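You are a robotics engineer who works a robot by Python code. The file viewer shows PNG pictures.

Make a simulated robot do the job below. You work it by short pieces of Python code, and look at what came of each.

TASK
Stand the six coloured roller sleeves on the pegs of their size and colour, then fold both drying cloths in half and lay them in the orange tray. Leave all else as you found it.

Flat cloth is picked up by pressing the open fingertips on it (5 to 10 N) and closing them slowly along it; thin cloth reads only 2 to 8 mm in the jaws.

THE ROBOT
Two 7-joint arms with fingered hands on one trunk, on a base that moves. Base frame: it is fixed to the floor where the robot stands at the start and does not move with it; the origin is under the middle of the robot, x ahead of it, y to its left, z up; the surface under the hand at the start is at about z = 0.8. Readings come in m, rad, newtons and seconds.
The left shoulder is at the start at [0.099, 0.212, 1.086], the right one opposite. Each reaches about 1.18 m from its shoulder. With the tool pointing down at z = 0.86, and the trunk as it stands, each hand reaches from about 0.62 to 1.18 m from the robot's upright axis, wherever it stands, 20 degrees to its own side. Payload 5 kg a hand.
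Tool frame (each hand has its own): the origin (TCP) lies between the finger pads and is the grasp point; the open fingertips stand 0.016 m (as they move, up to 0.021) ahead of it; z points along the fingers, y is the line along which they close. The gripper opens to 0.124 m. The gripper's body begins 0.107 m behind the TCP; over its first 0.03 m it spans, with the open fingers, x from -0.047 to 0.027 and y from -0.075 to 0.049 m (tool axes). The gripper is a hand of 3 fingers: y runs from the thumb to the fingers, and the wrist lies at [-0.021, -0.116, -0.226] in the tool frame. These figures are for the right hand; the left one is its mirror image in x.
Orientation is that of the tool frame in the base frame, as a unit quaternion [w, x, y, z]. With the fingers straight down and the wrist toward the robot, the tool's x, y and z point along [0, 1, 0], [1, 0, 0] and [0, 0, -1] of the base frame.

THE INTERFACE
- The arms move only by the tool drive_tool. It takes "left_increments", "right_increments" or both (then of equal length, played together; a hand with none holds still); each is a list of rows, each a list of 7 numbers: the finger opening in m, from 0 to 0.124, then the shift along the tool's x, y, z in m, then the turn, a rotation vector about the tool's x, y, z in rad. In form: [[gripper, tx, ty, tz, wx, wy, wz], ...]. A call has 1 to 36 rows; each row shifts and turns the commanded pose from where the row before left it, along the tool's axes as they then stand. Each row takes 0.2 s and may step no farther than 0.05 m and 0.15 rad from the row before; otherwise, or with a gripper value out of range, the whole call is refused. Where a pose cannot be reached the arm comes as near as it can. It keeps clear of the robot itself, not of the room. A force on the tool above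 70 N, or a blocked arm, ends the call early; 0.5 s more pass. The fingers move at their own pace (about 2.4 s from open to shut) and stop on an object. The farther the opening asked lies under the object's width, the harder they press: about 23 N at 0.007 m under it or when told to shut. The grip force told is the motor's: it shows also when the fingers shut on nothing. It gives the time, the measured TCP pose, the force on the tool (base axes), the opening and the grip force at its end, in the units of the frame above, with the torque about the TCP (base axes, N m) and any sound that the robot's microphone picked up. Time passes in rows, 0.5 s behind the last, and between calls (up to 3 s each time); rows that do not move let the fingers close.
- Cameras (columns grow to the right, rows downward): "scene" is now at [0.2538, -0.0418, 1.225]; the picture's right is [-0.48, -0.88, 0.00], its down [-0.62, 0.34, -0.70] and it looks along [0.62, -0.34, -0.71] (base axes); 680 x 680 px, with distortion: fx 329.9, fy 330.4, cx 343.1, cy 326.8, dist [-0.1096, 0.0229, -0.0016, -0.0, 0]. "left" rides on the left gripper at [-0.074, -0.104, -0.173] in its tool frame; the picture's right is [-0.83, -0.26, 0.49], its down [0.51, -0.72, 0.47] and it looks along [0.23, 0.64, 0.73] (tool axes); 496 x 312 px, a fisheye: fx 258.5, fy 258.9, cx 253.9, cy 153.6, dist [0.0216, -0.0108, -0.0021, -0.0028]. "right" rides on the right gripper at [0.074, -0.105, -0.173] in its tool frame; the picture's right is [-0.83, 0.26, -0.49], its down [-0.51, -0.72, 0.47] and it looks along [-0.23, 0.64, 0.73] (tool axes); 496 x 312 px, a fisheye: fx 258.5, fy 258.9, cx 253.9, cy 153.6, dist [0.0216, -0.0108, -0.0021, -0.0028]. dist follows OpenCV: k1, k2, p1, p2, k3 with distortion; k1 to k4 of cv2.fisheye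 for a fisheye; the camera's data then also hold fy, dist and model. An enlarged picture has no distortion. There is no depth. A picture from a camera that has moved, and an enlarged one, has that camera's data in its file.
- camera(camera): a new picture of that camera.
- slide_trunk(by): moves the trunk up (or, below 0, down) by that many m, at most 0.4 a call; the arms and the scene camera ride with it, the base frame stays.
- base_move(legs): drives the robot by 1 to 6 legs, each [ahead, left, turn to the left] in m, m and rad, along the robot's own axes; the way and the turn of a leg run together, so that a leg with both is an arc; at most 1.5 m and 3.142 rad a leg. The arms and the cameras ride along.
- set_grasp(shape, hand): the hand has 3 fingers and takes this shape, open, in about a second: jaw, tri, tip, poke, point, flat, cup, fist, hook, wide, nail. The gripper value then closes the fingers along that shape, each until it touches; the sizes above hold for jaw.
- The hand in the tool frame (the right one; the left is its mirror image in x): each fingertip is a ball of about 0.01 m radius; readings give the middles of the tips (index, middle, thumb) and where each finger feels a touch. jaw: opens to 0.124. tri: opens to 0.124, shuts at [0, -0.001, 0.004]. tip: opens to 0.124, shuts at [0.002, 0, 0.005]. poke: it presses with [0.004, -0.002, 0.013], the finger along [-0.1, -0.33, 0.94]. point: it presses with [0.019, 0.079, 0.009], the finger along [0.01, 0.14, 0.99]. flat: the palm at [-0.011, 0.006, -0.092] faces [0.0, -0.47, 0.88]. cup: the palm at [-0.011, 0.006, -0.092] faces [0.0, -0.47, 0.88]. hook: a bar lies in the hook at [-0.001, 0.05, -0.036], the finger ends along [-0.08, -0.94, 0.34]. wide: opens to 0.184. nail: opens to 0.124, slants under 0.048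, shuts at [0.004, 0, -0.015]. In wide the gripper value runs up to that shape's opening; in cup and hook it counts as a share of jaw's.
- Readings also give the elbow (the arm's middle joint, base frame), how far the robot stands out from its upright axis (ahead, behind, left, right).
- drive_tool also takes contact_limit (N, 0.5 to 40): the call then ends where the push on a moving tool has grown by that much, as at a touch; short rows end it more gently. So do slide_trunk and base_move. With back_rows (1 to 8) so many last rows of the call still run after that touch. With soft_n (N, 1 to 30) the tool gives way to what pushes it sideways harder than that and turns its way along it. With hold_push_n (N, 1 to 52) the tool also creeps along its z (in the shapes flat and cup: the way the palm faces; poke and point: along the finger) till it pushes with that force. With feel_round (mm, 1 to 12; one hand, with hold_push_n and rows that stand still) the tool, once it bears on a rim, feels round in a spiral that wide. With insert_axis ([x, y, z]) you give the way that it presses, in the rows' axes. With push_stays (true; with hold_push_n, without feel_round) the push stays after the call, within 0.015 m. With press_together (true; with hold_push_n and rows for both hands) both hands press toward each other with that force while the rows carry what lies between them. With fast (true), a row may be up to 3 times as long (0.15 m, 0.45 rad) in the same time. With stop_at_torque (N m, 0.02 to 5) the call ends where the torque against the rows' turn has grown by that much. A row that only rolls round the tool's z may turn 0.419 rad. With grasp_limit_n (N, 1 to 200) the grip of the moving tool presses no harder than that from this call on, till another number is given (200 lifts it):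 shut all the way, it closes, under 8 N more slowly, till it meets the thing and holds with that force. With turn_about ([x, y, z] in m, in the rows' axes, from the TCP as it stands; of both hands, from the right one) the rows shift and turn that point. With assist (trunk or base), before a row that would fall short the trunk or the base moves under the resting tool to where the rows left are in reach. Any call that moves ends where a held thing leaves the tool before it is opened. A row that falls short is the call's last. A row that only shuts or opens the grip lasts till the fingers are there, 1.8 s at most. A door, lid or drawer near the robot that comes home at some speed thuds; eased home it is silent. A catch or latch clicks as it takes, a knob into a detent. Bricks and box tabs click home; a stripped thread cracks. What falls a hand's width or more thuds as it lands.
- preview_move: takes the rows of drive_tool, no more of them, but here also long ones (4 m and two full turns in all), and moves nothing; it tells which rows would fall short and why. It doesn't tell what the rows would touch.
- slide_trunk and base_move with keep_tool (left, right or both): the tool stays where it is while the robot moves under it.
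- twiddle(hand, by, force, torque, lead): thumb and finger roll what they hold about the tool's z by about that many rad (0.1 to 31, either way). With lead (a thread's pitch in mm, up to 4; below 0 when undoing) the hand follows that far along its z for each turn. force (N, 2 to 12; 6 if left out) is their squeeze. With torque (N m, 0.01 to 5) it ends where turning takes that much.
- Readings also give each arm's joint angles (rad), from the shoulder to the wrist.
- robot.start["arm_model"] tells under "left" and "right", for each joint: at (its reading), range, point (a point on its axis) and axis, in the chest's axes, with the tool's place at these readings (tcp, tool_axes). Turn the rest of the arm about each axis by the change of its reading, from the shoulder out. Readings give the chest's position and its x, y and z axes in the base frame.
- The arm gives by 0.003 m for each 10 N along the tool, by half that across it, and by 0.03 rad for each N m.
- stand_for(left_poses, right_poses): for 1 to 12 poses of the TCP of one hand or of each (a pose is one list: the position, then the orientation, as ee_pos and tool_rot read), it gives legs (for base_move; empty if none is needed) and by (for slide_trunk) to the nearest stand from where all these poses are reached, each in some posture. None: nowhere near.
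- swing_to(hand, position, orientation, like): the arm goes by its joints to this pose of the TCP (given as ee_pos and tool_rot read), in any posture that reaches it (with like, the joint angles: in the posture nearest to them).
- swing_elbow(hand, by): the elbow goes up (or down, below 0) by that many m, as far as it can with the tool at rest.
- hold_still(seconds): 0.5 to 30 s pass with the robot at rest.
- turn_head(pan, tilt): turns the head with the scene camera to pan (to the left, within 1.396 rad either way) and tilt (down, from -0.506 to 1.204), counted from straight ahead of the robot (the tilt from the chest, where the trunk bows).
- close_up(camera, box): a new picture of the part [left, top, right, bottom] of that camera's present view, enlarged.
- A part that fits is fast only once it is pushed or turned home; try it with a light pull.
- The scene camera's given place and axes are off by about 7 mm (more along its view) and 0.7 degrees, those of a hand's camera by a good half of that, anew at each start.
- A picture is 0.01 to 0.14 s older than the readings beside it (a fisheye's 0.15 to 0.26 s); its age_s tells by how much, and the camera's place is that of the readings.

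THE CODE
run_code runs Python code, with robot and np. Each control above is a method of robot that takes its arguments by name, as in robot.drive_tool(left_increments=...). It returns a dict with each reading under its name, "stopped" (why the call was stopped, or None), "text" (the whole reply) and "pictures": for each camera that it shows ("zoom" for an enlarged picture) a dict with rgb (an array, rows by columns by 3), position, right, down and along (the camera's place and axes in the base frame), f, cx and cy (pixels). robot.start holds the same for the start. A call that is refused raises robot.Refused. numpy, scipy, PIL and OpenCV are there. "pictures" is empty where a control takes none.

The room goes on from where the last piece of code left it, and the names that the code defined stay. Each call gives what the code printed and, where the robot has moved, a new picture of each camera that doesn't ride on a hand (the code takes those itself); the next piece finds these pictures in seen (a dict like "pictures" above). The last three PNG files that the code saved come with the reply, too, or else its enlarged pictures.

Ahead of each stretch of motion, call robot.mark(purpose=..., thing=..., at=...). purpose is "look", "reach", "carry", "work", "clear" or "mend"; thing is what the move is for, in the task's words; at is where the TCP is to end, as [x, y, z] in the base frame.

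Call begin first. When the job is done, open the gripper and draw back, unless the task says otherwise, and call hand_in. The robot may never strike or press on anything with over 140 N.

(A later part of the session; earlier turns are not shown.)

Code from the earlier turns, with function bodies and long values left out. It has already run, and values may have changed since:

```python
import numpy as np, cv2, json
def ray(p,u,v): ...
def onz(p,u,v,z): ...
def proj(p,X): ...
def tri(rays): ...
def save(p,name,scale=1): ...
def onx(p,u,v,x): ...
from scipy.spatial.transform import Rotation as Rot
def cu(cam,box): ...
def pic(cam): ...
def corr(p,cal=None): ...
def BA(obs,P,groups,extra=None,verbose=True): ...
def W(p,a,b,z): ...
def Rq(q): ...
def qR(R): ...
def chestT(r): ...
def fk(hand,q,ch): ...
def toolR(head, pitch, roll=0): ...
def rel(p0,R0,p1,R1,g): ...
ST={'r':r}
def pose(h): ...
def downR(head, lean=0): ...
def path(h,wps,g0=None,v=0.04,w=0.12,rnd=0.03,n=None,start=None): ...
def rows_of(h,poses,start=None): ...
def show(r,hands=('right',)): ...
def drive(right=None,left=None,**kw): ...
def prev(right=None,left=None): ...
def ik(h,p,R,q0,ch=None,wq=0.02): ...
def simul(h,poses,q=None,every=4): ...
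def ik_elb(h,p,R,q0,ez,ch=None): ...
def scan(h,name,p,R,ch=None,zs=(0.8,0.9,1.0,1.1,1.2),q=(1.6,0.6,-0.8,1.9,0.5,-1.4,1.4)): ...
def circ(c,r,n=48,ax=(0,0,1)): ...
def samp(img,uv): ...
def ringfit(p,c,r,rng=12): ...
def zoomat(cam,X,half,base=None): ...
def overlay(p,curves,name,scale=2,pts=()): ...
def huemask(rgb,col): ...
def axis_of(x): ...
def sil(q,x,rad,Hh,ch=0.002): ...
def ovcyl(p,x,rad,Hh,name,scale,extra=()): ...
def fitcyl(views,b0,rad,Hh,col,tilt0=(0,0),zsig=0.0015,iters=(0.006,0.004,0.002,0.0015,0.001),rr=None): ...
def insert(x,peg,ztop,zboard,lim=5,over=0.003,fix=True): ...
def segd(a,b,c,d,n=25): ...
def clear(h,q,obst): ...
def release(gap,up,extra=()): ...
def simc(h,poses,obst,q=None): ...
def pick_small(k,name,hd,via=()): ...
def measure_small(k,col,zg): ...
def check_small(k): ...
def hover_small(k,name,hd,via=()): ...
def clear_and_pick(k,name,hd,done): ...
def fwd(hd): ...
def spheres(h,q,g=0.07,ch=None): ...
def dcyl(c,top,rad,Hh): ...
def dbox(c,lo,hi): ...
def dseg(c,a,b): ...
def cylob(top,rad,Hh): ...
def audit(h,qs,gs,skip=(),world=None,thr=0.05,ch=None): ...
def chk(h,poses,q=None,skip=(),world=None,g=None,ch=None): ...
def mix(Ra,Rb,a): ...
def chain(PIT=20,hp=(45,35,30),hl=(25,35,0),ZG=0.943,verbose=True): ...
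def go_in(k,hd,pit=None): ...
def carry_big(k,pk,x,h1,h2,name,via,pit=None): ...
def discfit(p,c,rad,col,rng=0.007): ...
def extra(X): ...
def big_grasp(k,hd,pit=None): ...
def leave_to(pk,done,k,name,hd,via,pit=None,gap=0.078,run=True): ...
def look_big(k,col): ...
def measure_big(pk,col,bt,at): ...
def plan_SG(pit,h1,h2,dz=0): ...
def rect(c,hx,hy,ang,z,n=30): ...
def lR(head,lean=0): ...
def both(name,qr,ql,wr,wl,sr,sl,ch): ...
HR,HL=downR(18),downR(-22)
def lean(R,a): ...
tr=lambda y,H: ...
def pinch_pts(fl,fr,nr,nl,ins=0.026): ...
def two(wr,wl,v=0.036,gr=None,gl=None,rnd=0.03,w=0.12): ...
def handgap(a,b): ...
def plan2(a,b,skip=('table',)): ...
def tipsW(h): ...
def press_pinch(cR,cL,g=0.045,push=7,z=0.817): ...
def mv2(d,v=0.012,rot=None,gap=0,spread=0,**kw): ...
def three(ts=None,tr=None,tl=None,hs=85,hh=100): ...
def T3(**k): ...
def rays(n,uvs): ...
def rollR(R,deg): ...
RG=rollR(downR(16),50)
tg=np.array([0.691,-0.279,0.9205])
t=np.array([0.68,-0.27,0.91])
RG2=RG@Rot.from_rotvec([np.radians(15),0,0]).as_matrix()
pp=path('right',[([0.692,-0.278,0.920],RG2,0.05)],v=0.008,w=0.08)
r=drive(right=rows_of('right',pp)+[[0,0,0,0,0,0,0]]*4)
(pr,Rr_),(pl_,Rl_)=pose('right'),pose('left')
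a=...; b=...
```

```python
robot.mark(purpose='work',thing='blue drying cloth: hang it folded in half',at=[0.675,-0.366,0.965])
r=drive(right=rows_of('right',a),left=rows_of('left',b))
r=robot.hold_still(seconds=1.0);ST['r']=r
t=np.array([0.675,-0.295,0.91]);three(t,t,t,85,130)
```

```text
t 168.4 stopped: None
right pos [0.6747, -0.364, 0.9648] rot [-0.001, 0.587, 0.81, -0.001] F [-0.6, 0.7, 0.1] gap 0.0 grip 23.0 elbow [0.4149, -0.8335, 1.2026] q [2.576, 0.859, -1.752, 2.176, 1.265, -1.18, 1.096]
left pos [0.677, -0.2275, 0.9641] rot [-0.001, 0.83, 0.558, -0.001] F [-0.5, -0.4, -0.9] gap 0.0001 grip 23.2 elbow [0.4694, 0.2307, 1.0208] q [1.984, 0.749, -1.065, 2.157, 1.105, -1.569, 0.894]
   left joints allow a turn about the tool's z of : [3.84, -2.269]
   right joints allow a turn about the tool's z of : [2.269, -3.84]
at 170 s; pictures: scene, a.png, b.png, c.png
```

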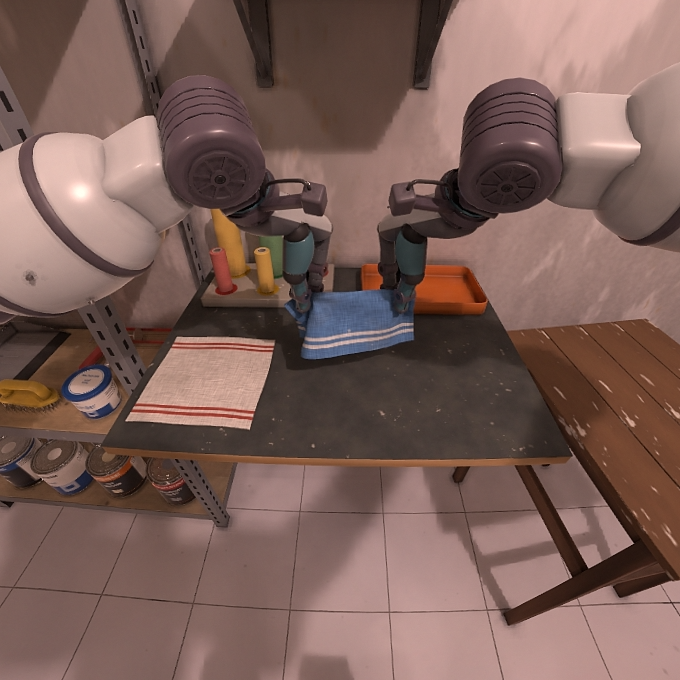

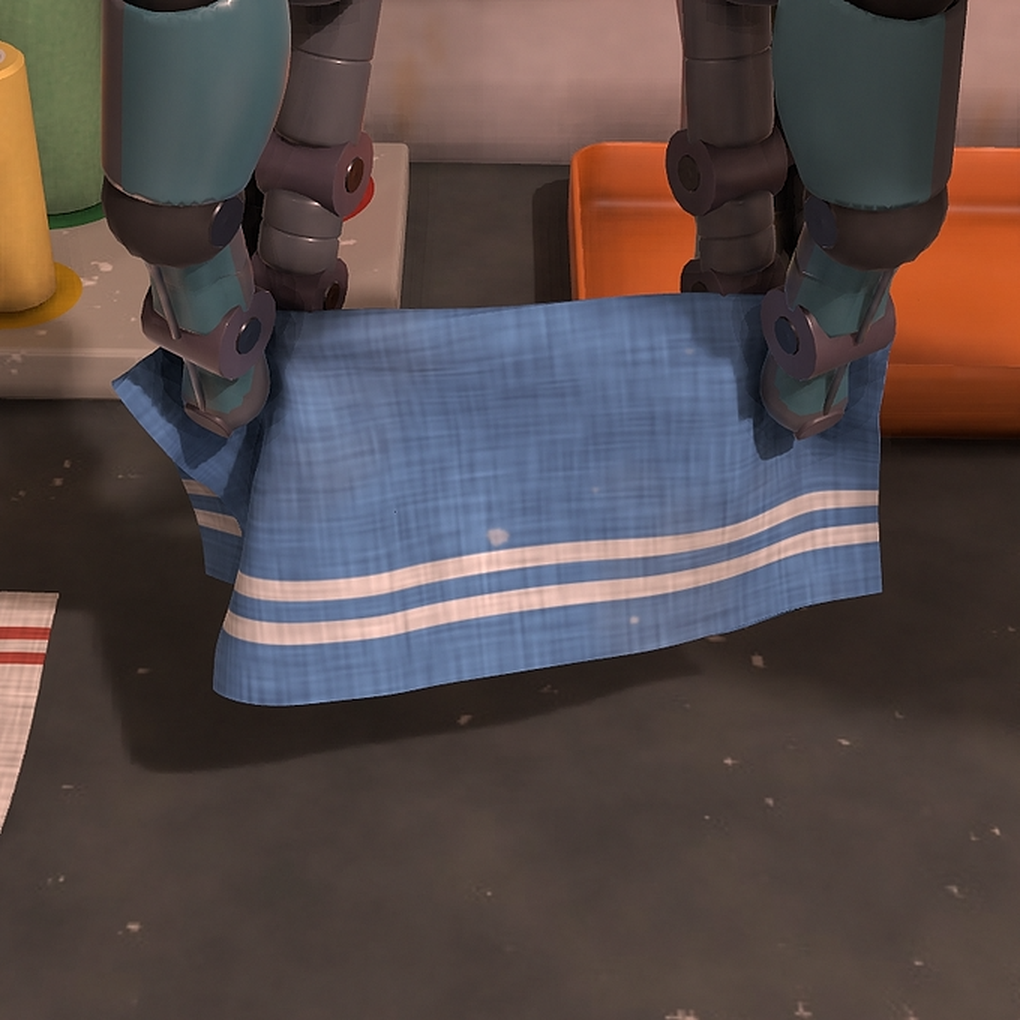

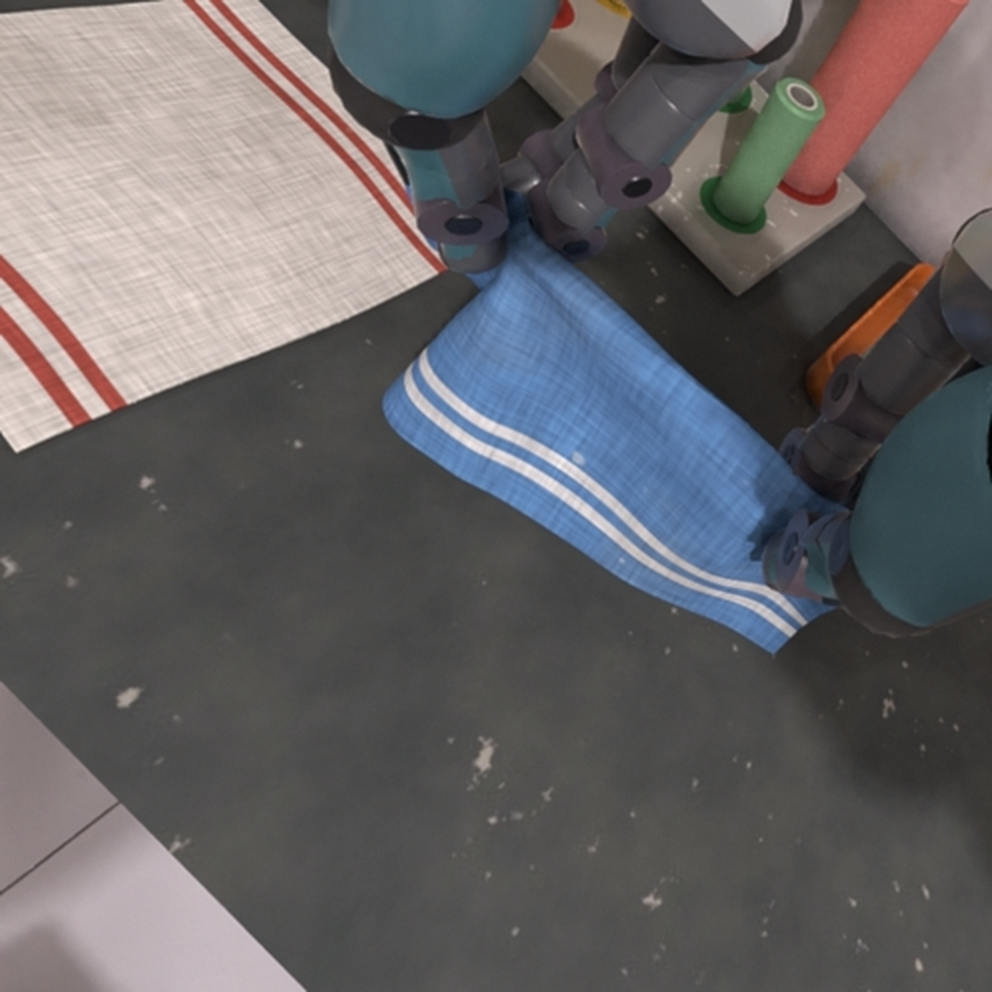

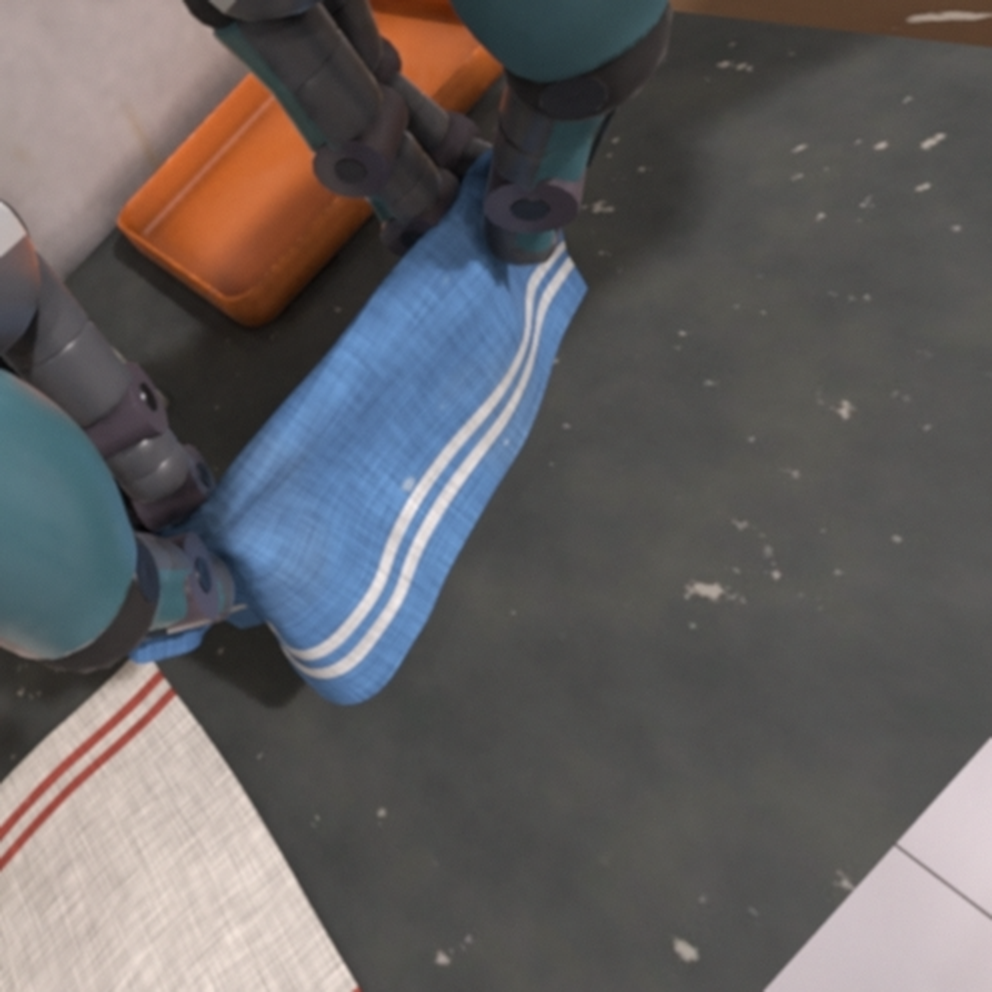

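```python
print('near-right',T3(s=(881,592),r=(774,654),l=(587,289)),'speck3',T3(s=(690,352),l=(430,302)),'speck',T3(s=(498,537),r=(578,458),l=(408,484)),'left corner',T3(s=(206,573),l=(232,622)))
TC=np.array([0.948,-0.472]);TA=np.radians(-2.3);ex_=np.array([np.cos(TA),np.sin(TA)]);ey_=np.array([-np.sin(TA),np.cos(TA)])
def tray(u,v,z): return np.array([*(TC+u*ex_+v*ey_),z])
half=0.0685
def leg(us,half=half): 
    return [(tray(u,-half,z),HR,0) for u,z in us],[(tray(u,half,z),HL,0) for u,z in us]
wr,wl=leg([(-0.17,0.925),(-0.11,0.895),(-0.07,0.885),(-0.02,0.858)])
a,b=two(wr,wl,v=0.022,gr=0,gl=0,rnd=0.025);print(len(a));plan2(a,b)
```

```text
near-right (array([ 0.6727, -0.3971,  0.8849]), array([0.3, 0.6, 0.4])) speck3 (array([ 0.6733, -0.335 ,  0.9616]), array([3.5, 3.5])) speck (array([ 0.6599, -0.2902,  0.9149]), array([0.3, 0.5, 0.5])) left corner (array([ 0.701 , -0.2064,  0.8669]), array([0.6, 0.6]))
20
  near: {} | joint margin 0.34 j4 | max step 0.06 | q [ 2.35  0.82 -1.81  1.47  1.44 -0.85  0.41] elb [ 0.44 -0.82  1.13]
  near: {} | joint margin 0.36 j4 | max step 0.07 | q [ 1.99  0.23 -1.23  1.28  0.92 -1.25  0.63] elb [0.57 0.   1.  ]
  between hands (0.014, 'cam', 'cam', 0)
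every row is in reach
left fingertips at the last pose, as now bent (base frame): [[0.934, -0.412, 0.854], [0.938, -0.389, 0.854], [0.921, -0.398, 0.855]]
right fingertips at the last pose, as now bent (base frame): [[0.929, -0.528, 0.854], [0.933, -0.554, 0.855], [0.917, -0.541, 0.856]]
at 173 s; pictures: scene
```

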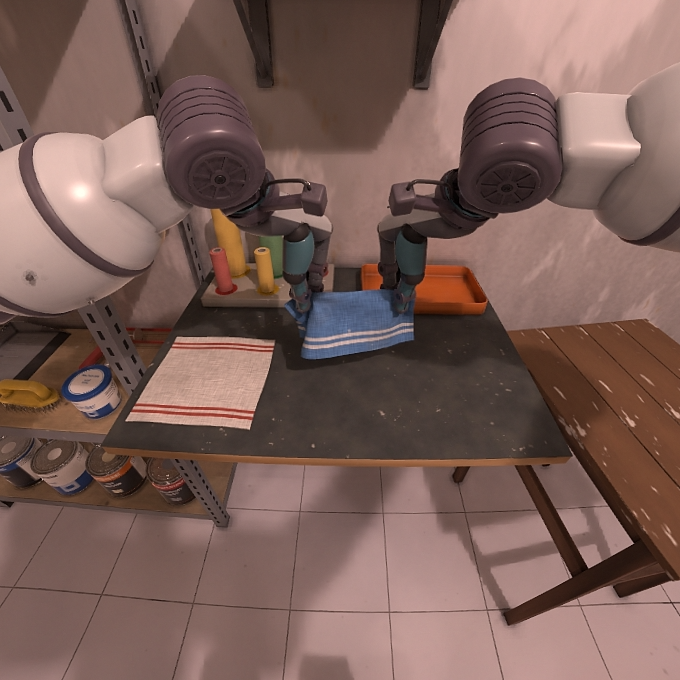

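```python
robot.mark(purpose='carry',thing='folded blue drying cloth into the orange tray',at=tray(0.028,-half,0.828).tolist())
r=drive(right=rows_of('right',a),left=rows_of('left',b))
t=tray(-0.05,0,0.83);three(t,t,t,70,130)
```

```text
t 177.2 stopped: None
right pos [0.9262, -0.5394, 0.8606] rot [0.002, 0.586, 0.81, 0.002] F [-0.8, 0.4, -0.9] gap 0.0 grip 23.3 elbow [0.4432, -0.8232, 1.1298] q [2.351, 0.824, -1.803, 1.468, 1.442, -0.848, 0.407]
left pos [0.9317, -0.403, 0.8581] rot [-0.001, 0.83, 0.557, 0.002] F [-0.2, -0.1, -0.2] gap 0.0001 grip 23.0 elbow [0.5634, 0.0029, 0.9977] q [1.991, 0.232, -1.223, 1.285, 0.913, -1.255, 0.621]
   left joints allow a turn about the tool's z of : [1.571, -1.745]
   right joints allow a turn about the tool's z of : [2.793, -1.92]
at 178 s; pictures: scene, a.png, b.png, c.png
```

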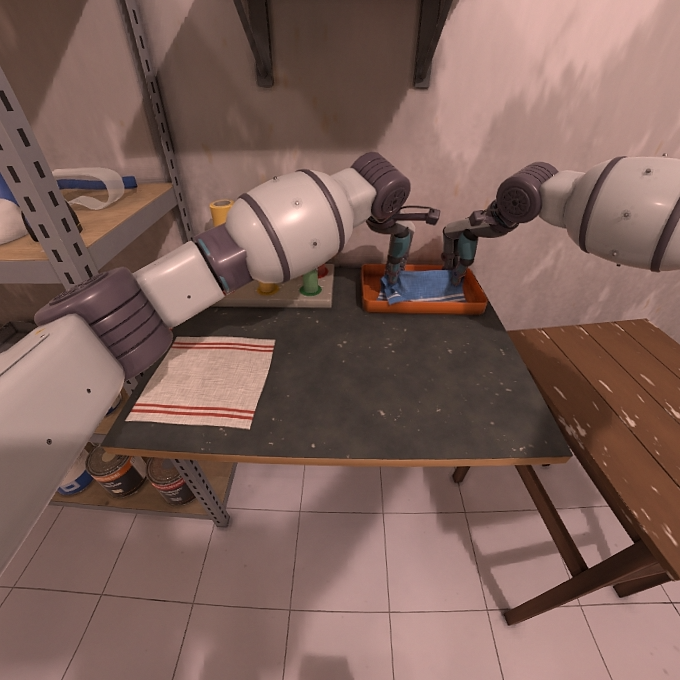

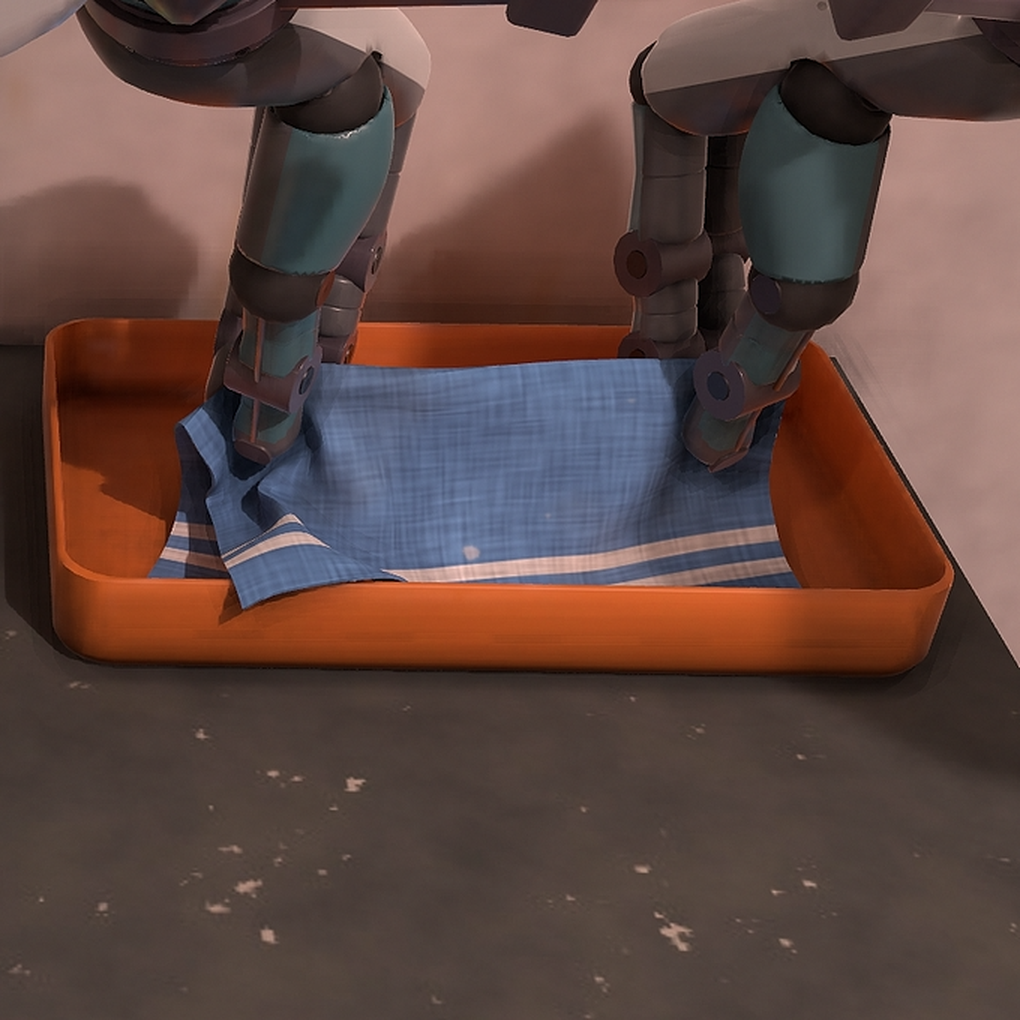

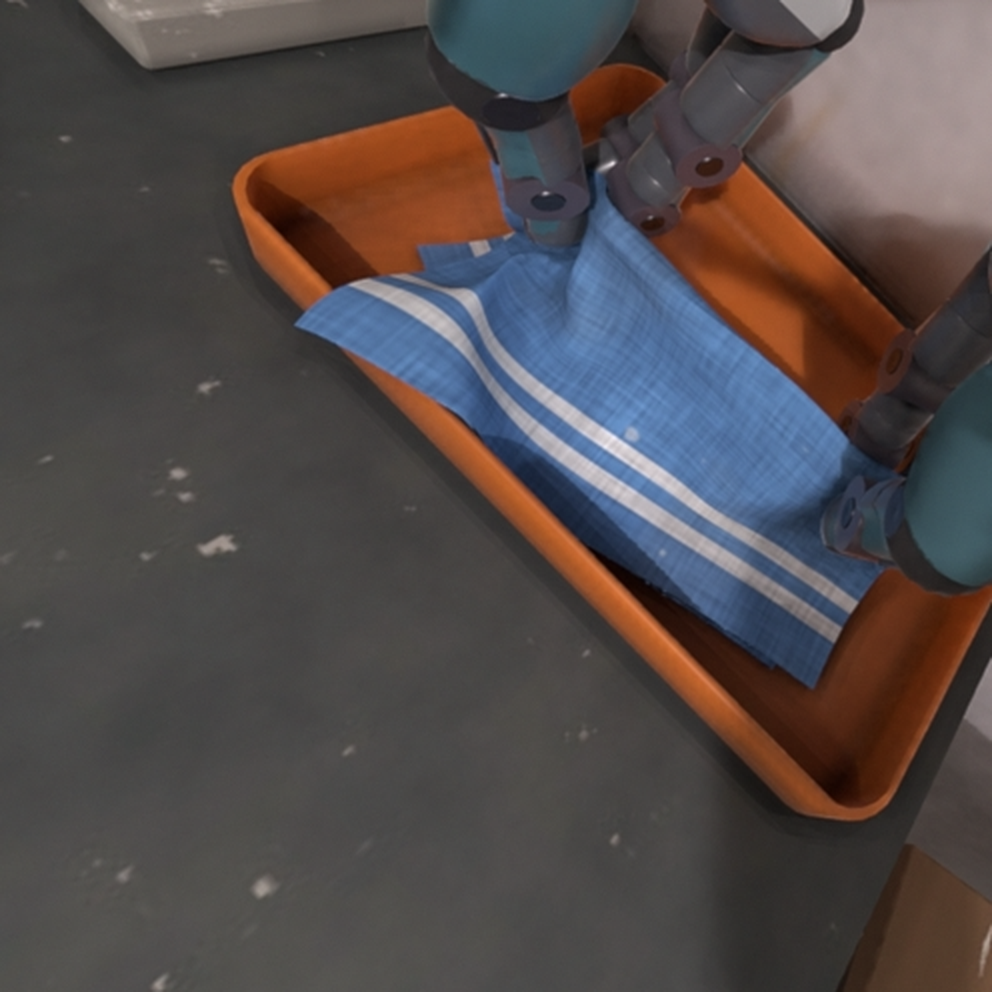

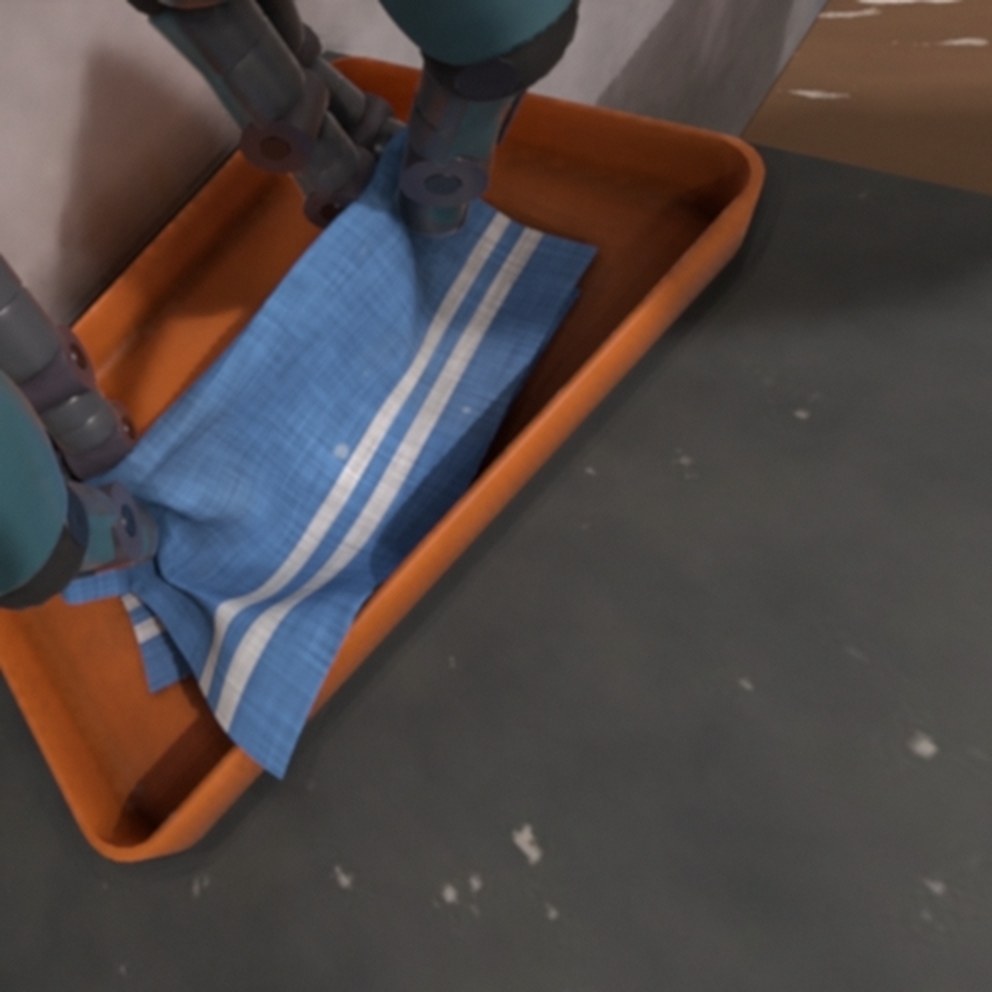

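```python
print('topL',T3(s=(243,609),r=(295,324),l=(282,778)),'botL',T3(r=(418,246),l=(150,693)),'topR',T3(r=(814,688),l=(598,246)),'botR',T3(r=(772,668),l=(580,290)))
wr,wl=leg([(0.008,0.838),(0.03,0.827)])
a,b=two(wr,wl,v=0.01,gr=0,gl=0,rnd=0.012);plan2(a,b)
r=drive(right=rows_of('right',a),left=rows_of('left',b))
t=tray(-0.02,0,0.81);three(t,t,t,70,130)
```

```text
topL (array([ 0.8486, -0.3821,  0.8308]), array([0.4, 1.4, 1.2])) botL (array([ 0.9001, -0.3594,  0.8073]), array([0.8, 0.8])) topR (array([ 0.8846, -0.5728,  0.812 ]), array([0.1, 0.1])) botR (array([ 0.8805, -0.5571,  0.8093]), array([0.1, 0.1]))
  near: {'wall': (0.025, 'mcp', 9)} | joint margin 0.62 j1 | max step 0.03 | q [ 2.29  0.73 -1.79  1.28  1.5  -0.81  0.3 ] elb [ 0.48 -0.79  1.11]
  near: {'wall': (0.023, 'mcp', 9)} | joint margin 0.56 j2 | max step 0.04 | q [ 1.98  0.16 -1.23  1.07  0.93 -1.16  0.51] elb [ 0.57 -0.03  0.99]
  between hands (0.014, 'cam', 'cam', 0)
every row is in reach
left fingertips at the last pose, as now bent (base frame): [[0.983, -0.413, 0.823], [0.987, -0.39, 0.823], [0.97, -0.4, 0.824]]
right fingertips at the last pose, as now bent (base frame): [[0.978, -0.53, 0.82], [0.982, -0.556, 0.822], [0.966, -0.544, 0.823]]
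t 180.7 stopped: None
right pos [0.9748, -0.5416, 0.8271] rot [0.001, 0.59, 0.807, 0.0] F [0.3, 0.5, 0.3] gap 0.0 grip 23.1 elbow [0.4767, -0.7857, 1.1076] q [2.292, 0.726, -1.801, 1.278, 1.499, -0.799, 0.307]
left pos [0.9822, -0.4047, 0.8282] rot [0.002, 0.827, 0.562, 0.002] F [-1.6, -0.2, 0.7] gap 0.0001 grip 23.1 elbow [0.5683, -0.0323, 0.9949] q [1.986, 0.155, -1.229, 1.07, 0.922, -1.157, 0.522]
   left joints allow a turn about the tool's z of : [1.047, -1.396]
   right joints allow a turn about the tool's z of : [1.745, -1.222]
at 181 s; pictures: scene, a.png, b.png, c.png
```

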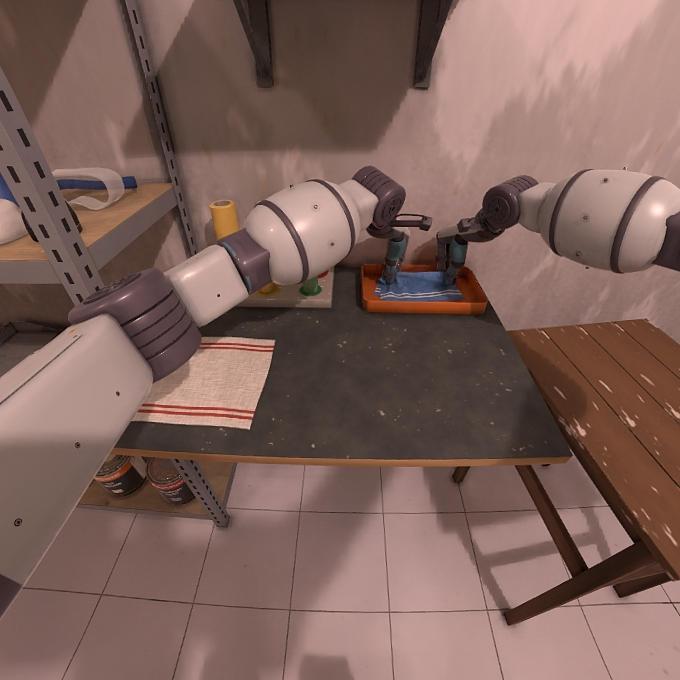

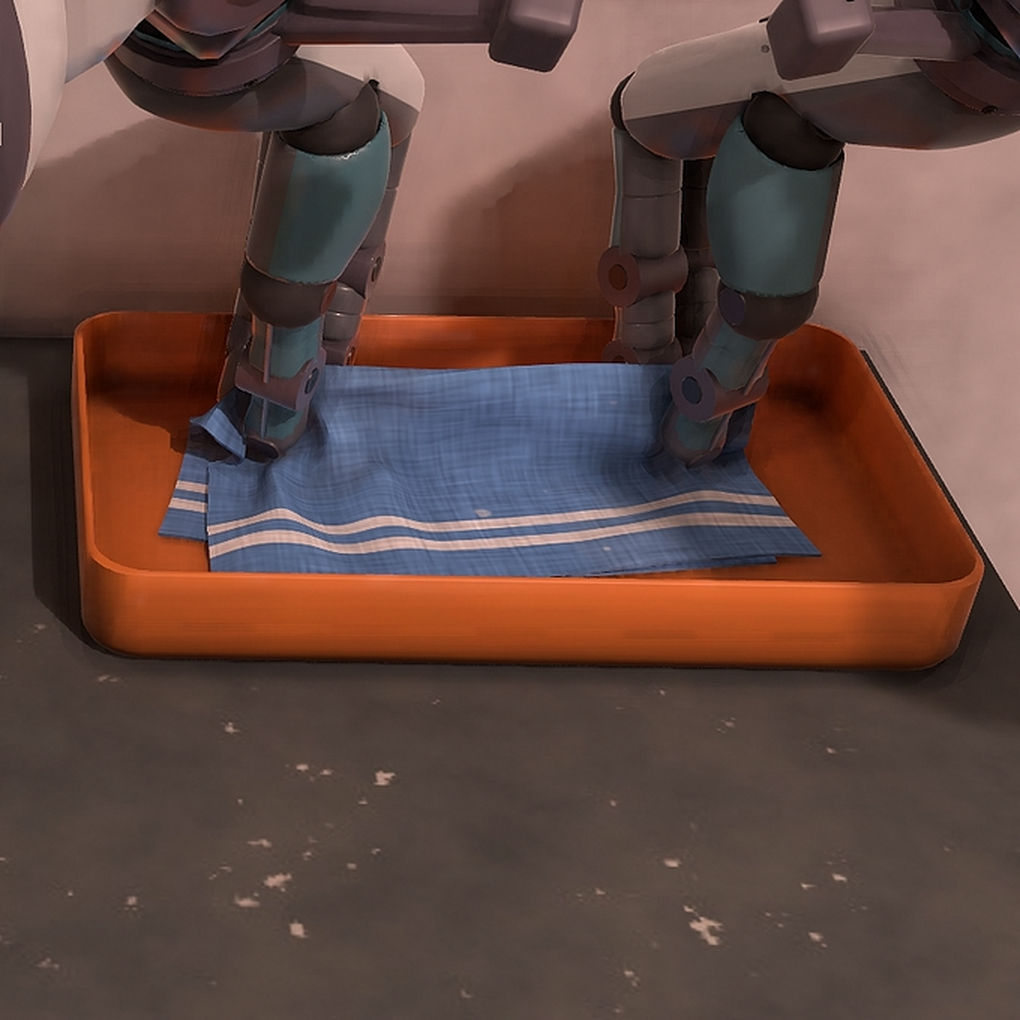

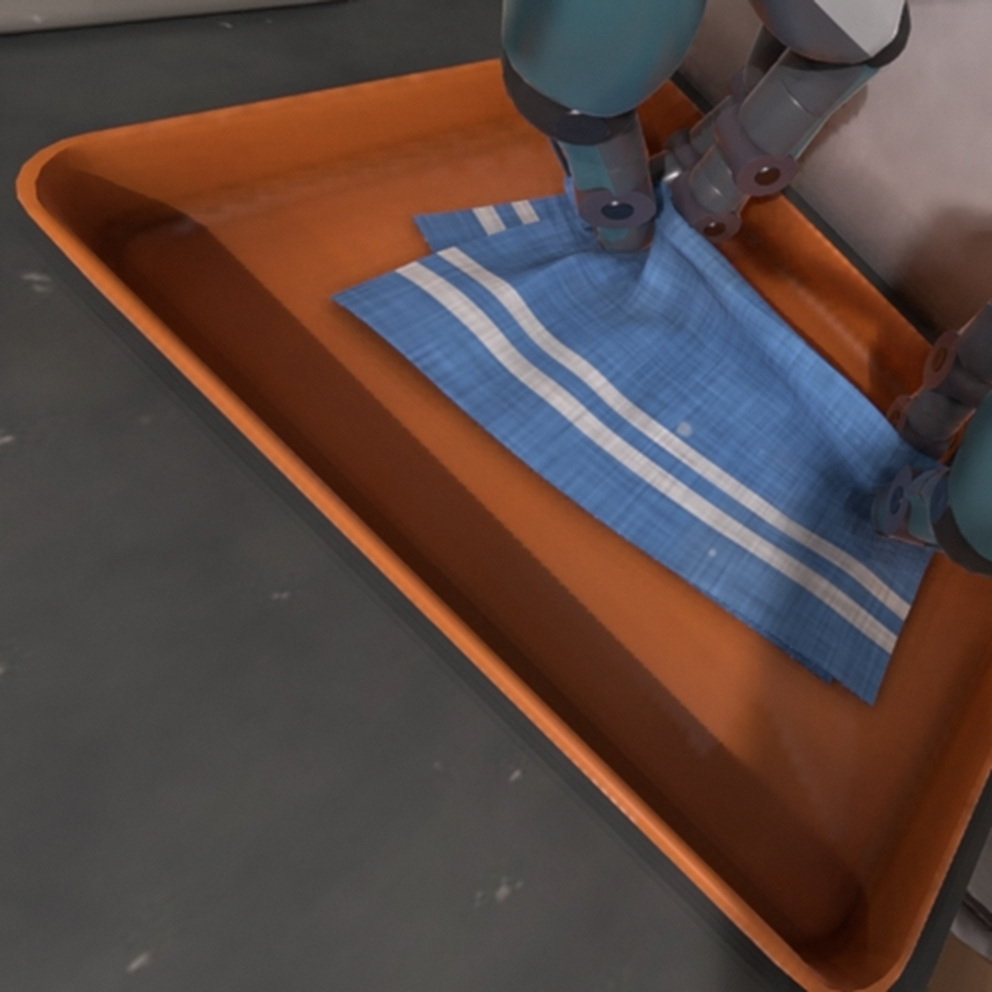

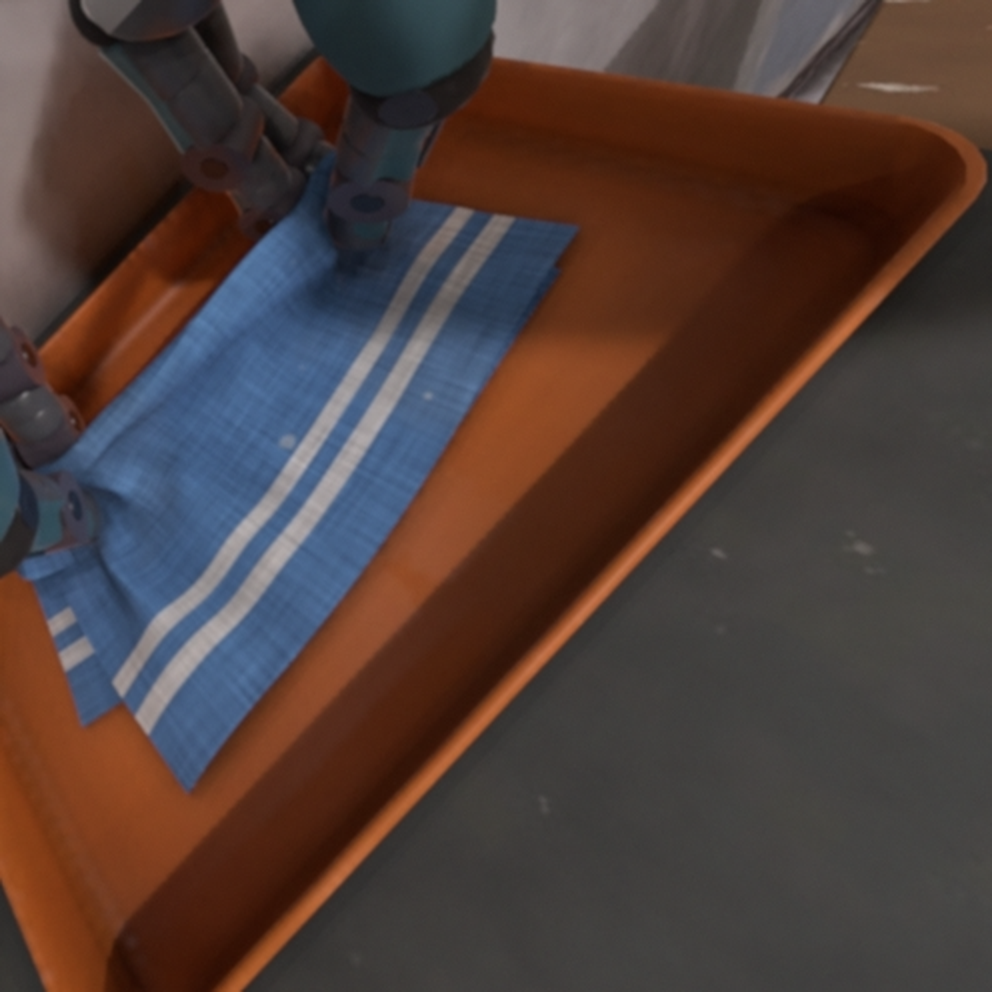

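```python
tl=T3(r=(332,298),l=(192,792));bl=T3(s=(159,535),r=(414,216),l=(84,726));tr_=T3(s=(822,555),r=(874,704),l=(579,227));br=T3(s=(776,562),r=(832,682),l=(559,269))
print(tl,bl,tr_,br,sep='\n');print('mismatch L',tl[0]-bl[0],'R',tr_[0]-br[0])
```

```text
(array([ 0.893 , -0.3743,  0.8085]), array([0.1, 0.1]))
(array([ 0.9277, -0.3553,  0.8027]), array([0.4, 0.9, 0.6]))
(array([ 0.9174, -0.5776,  0.8027]), array([0.4, 0.6, 0.8]))
(array([ 0.9135, -0.5614,  0.8024]), array([0.7, 0.3, 0.9]))
mismatch L [-0.0347 -0.0189  0.0057] R [ 0.0039 -0.0161  0.0002]
at 181 s; pictures: none, as the robot has not moved
```

```python
p,R=pose('left')
robot.mark(purpose='clear',thing='folded blue drying cloth, left end',at=(p+[-0.02,0.004,0.05]).tolist())
pp=path('left',[(p+[0,0,0.04],None,0.032),(p+[-0.025,0.005,0.052],None,0.032)],g0=0.032,v=0.014,rnd=0.01)
r=drive(left=[[0.032,0,0,0,0,0,0]]+rows_of('left',pp))
t=tray(0.0,0.03,0.81);three(t,t,t,65,120)
```

```text
t 183.8 stopped: None
left pos [0.9558, -0.3983, 0.88] rot [0.002, 0.827, 0.562, 0.002] F [1.0, -0.2, -0.6] gap 0.0337 grip 0.1 elbow [0.573, -0.0089, 1.0138] q [2.032, 0.202, -1.216, 1.196, 0.942, -1.246, 0.576]
   left joints allow a turn about the tool's z of : [1.222, -1.745]
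at 184 s; pictures: scene, a.png, b.png, c.png
```

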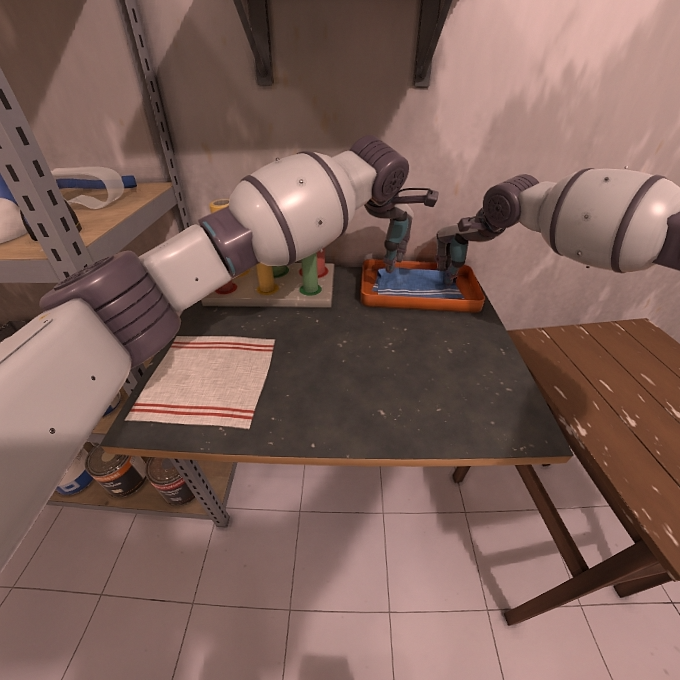

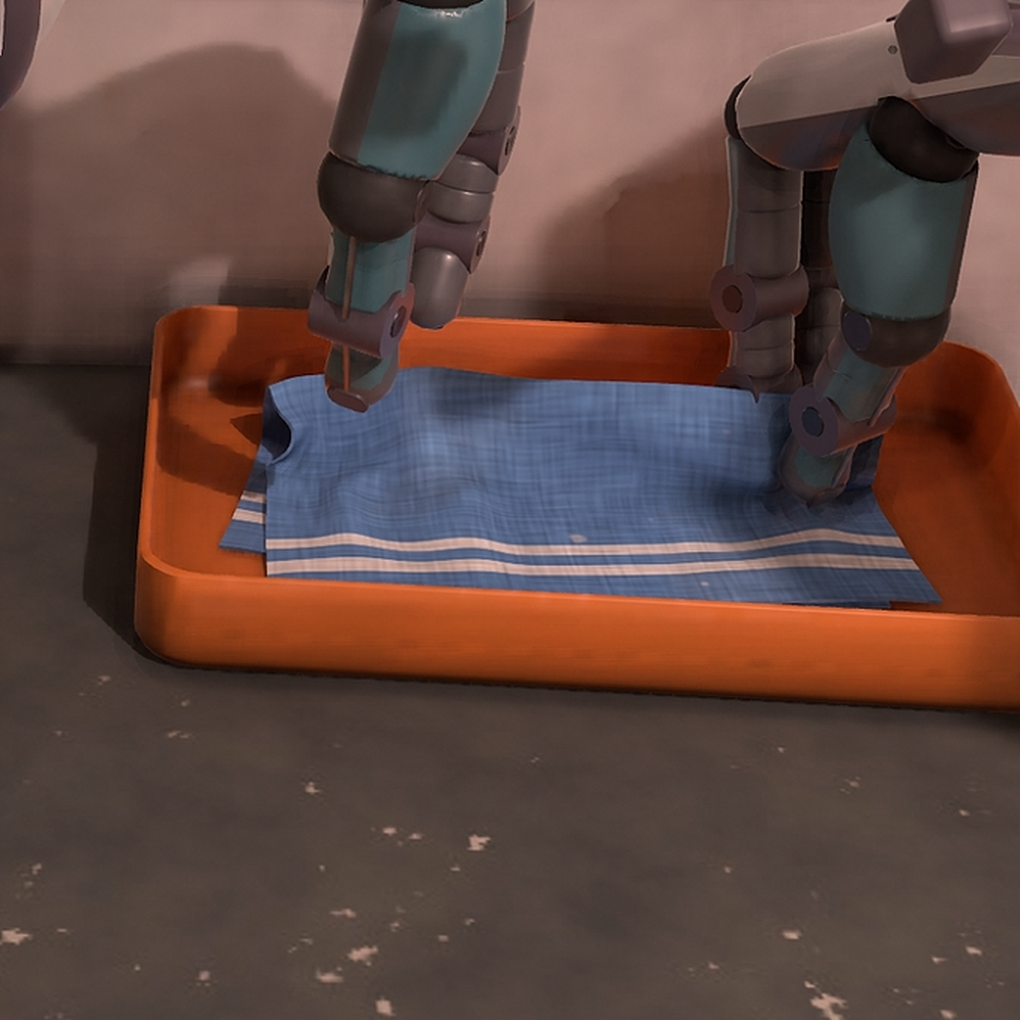

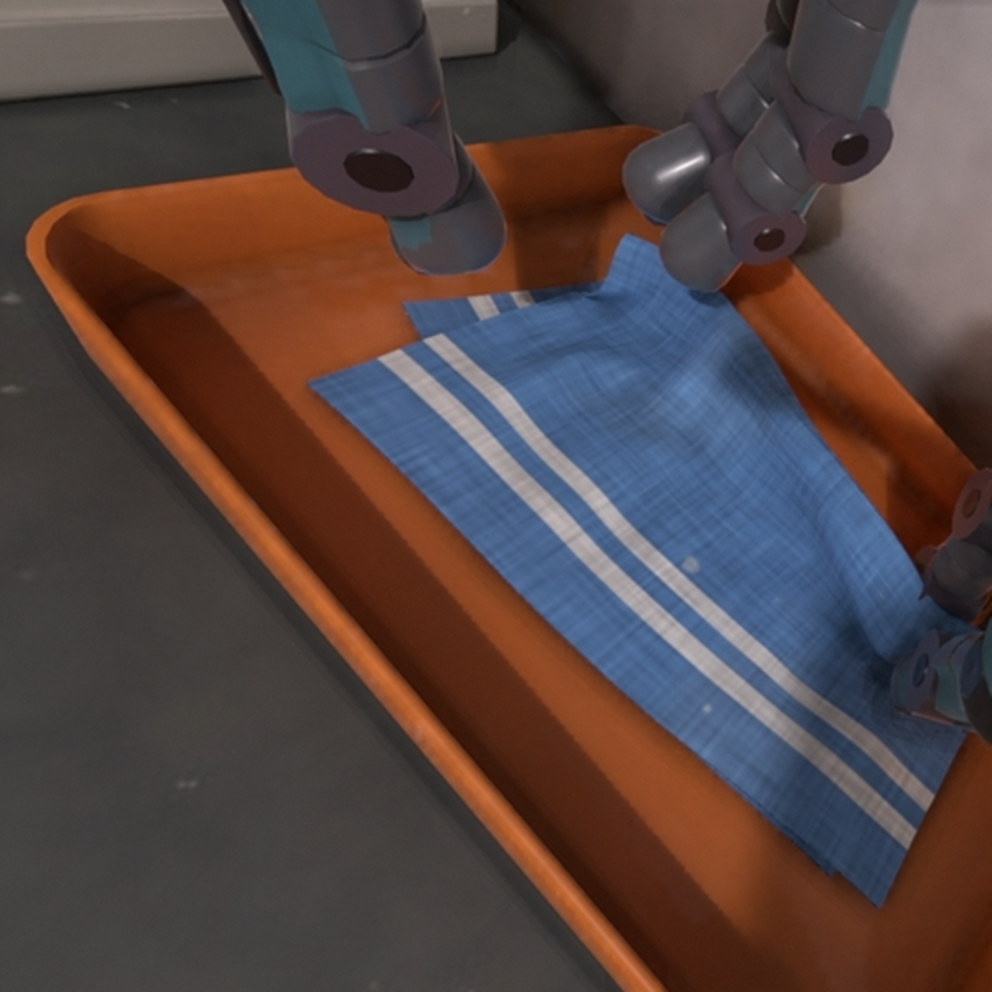

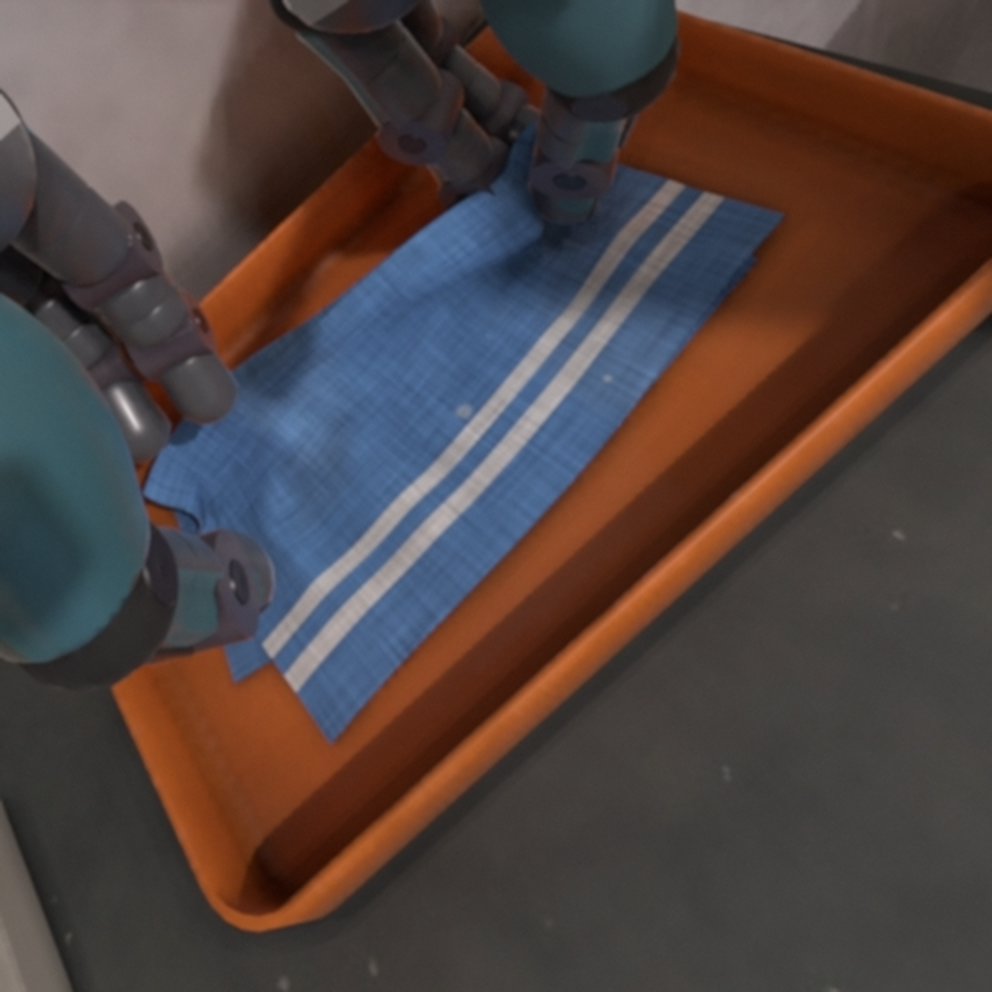

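```python
tl=T3(r=(308,384),l=(333,743));bl=T3(s=(219,546),r=(403,303),l=(235,682));tr_=T3(s=(944,601),r=(881,908),l=(784,214));br=T3(r=(836,874),l=(756,260));print('beak',T3(s=(268,386),r=(627,235),l=(145,494)))
print(tl,bl,tr_,br,sep='\n');print('mismatch L',tl[0]-bl[0],'R',tr_[0]-br[0])
T2=zoomat('scene',[0.95,-0.475,0.81],68)
overlay(T2,[rect((0.948,-0.472),0.085,0.14,-2.3,0.829)],'a.png',1.5)
print(ST['r']['text'])
```

```text
beak (array([ 1.0064, -0.372 ,  0.8262]), array([0.7, 0.7, 1.3]))
(array([ 0.9097, -0.3683,  0.808 ]), array([0.1, 0.1]))
(array([ 0.9457, -0.3525,  0.8031]), array([0.4, 0.8, 1.1]))
(array([ 0.9159, -0.5741,  0.8035]), array([0.6, 1. , 1.5]))
(array([ 0.912 , -0.5557,  0.8092]), array([0.4, 0.4]))
mismatch L [-0.0359 -0.0158  0.005 ] R [ 0.0039 -0.0184 -0.0056]
clock: 183.8
left_ee_pos: [0.9558, -0.3983, 0.88]
left_tool_rot: [0.002, 0.827, 0.562, 0.002]
left_wrist_force: [1.0, -0.2, -0.6]
left_ft_torque: [0.01, 0.01, -0.01]
left_finger_gap: 0.0337
left_finger_force: 0.1
left_shape: jaw
left_fingertips: [[-0.0088, 0.0266, 0.005], [0.0161, 0.0262, 0.0054], [0.0, -0.0273, 0.0028]]
left_joint angles: [2.032, 0.202, -1.216, 1.196, 0.942, -1.246, 0.576]
left_elbow: [0.573, -0.0089, 1.0138]
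right_ee_pos: [0.9749, -0.5417, 0.827]
right_tool_rot: [0.001, 0.59, 0.807, 0.0]
right_wrist_force: [0.3, 0.0, -0.3]
right_ft_torque: [0.0, -0.04, 0.01]
right_finger_gap: 0.0
right_finger_force: 23.1
right_shape: jaw
right_fingertips: [[0.0108, 0.006, 0.0059], [-0.0154, 0.0018, 0.0046], [0.0015, -0.0105, 0.004]]
right_joint angles: [2.295, 0.728, -1.799, 1.279, 1.499, -0.803, 0.307]
right_elbow: [0.4762, -0.7864, 1.1093]
left joints allow a turn about the tool's z of: [1.222, -1.745]
trunk travel left (down, up): [-0.273, 0.29]
robot x, y, heading: [-0.0007, -0.2815, -0.006]
stands out: [1.037, 0.297, 0.368, 0.591]
chest position: [0.0812, -0.2815, 1.0967]
chest axes: [[0.8062, -0.0043, -0.5916], [0.0054, 1.0, 0.0001], [0.5916, -0.0032, 0.8062]]
head pan, tilt: [0.0, 0.682]
at 184 s; pictures: a.png
```

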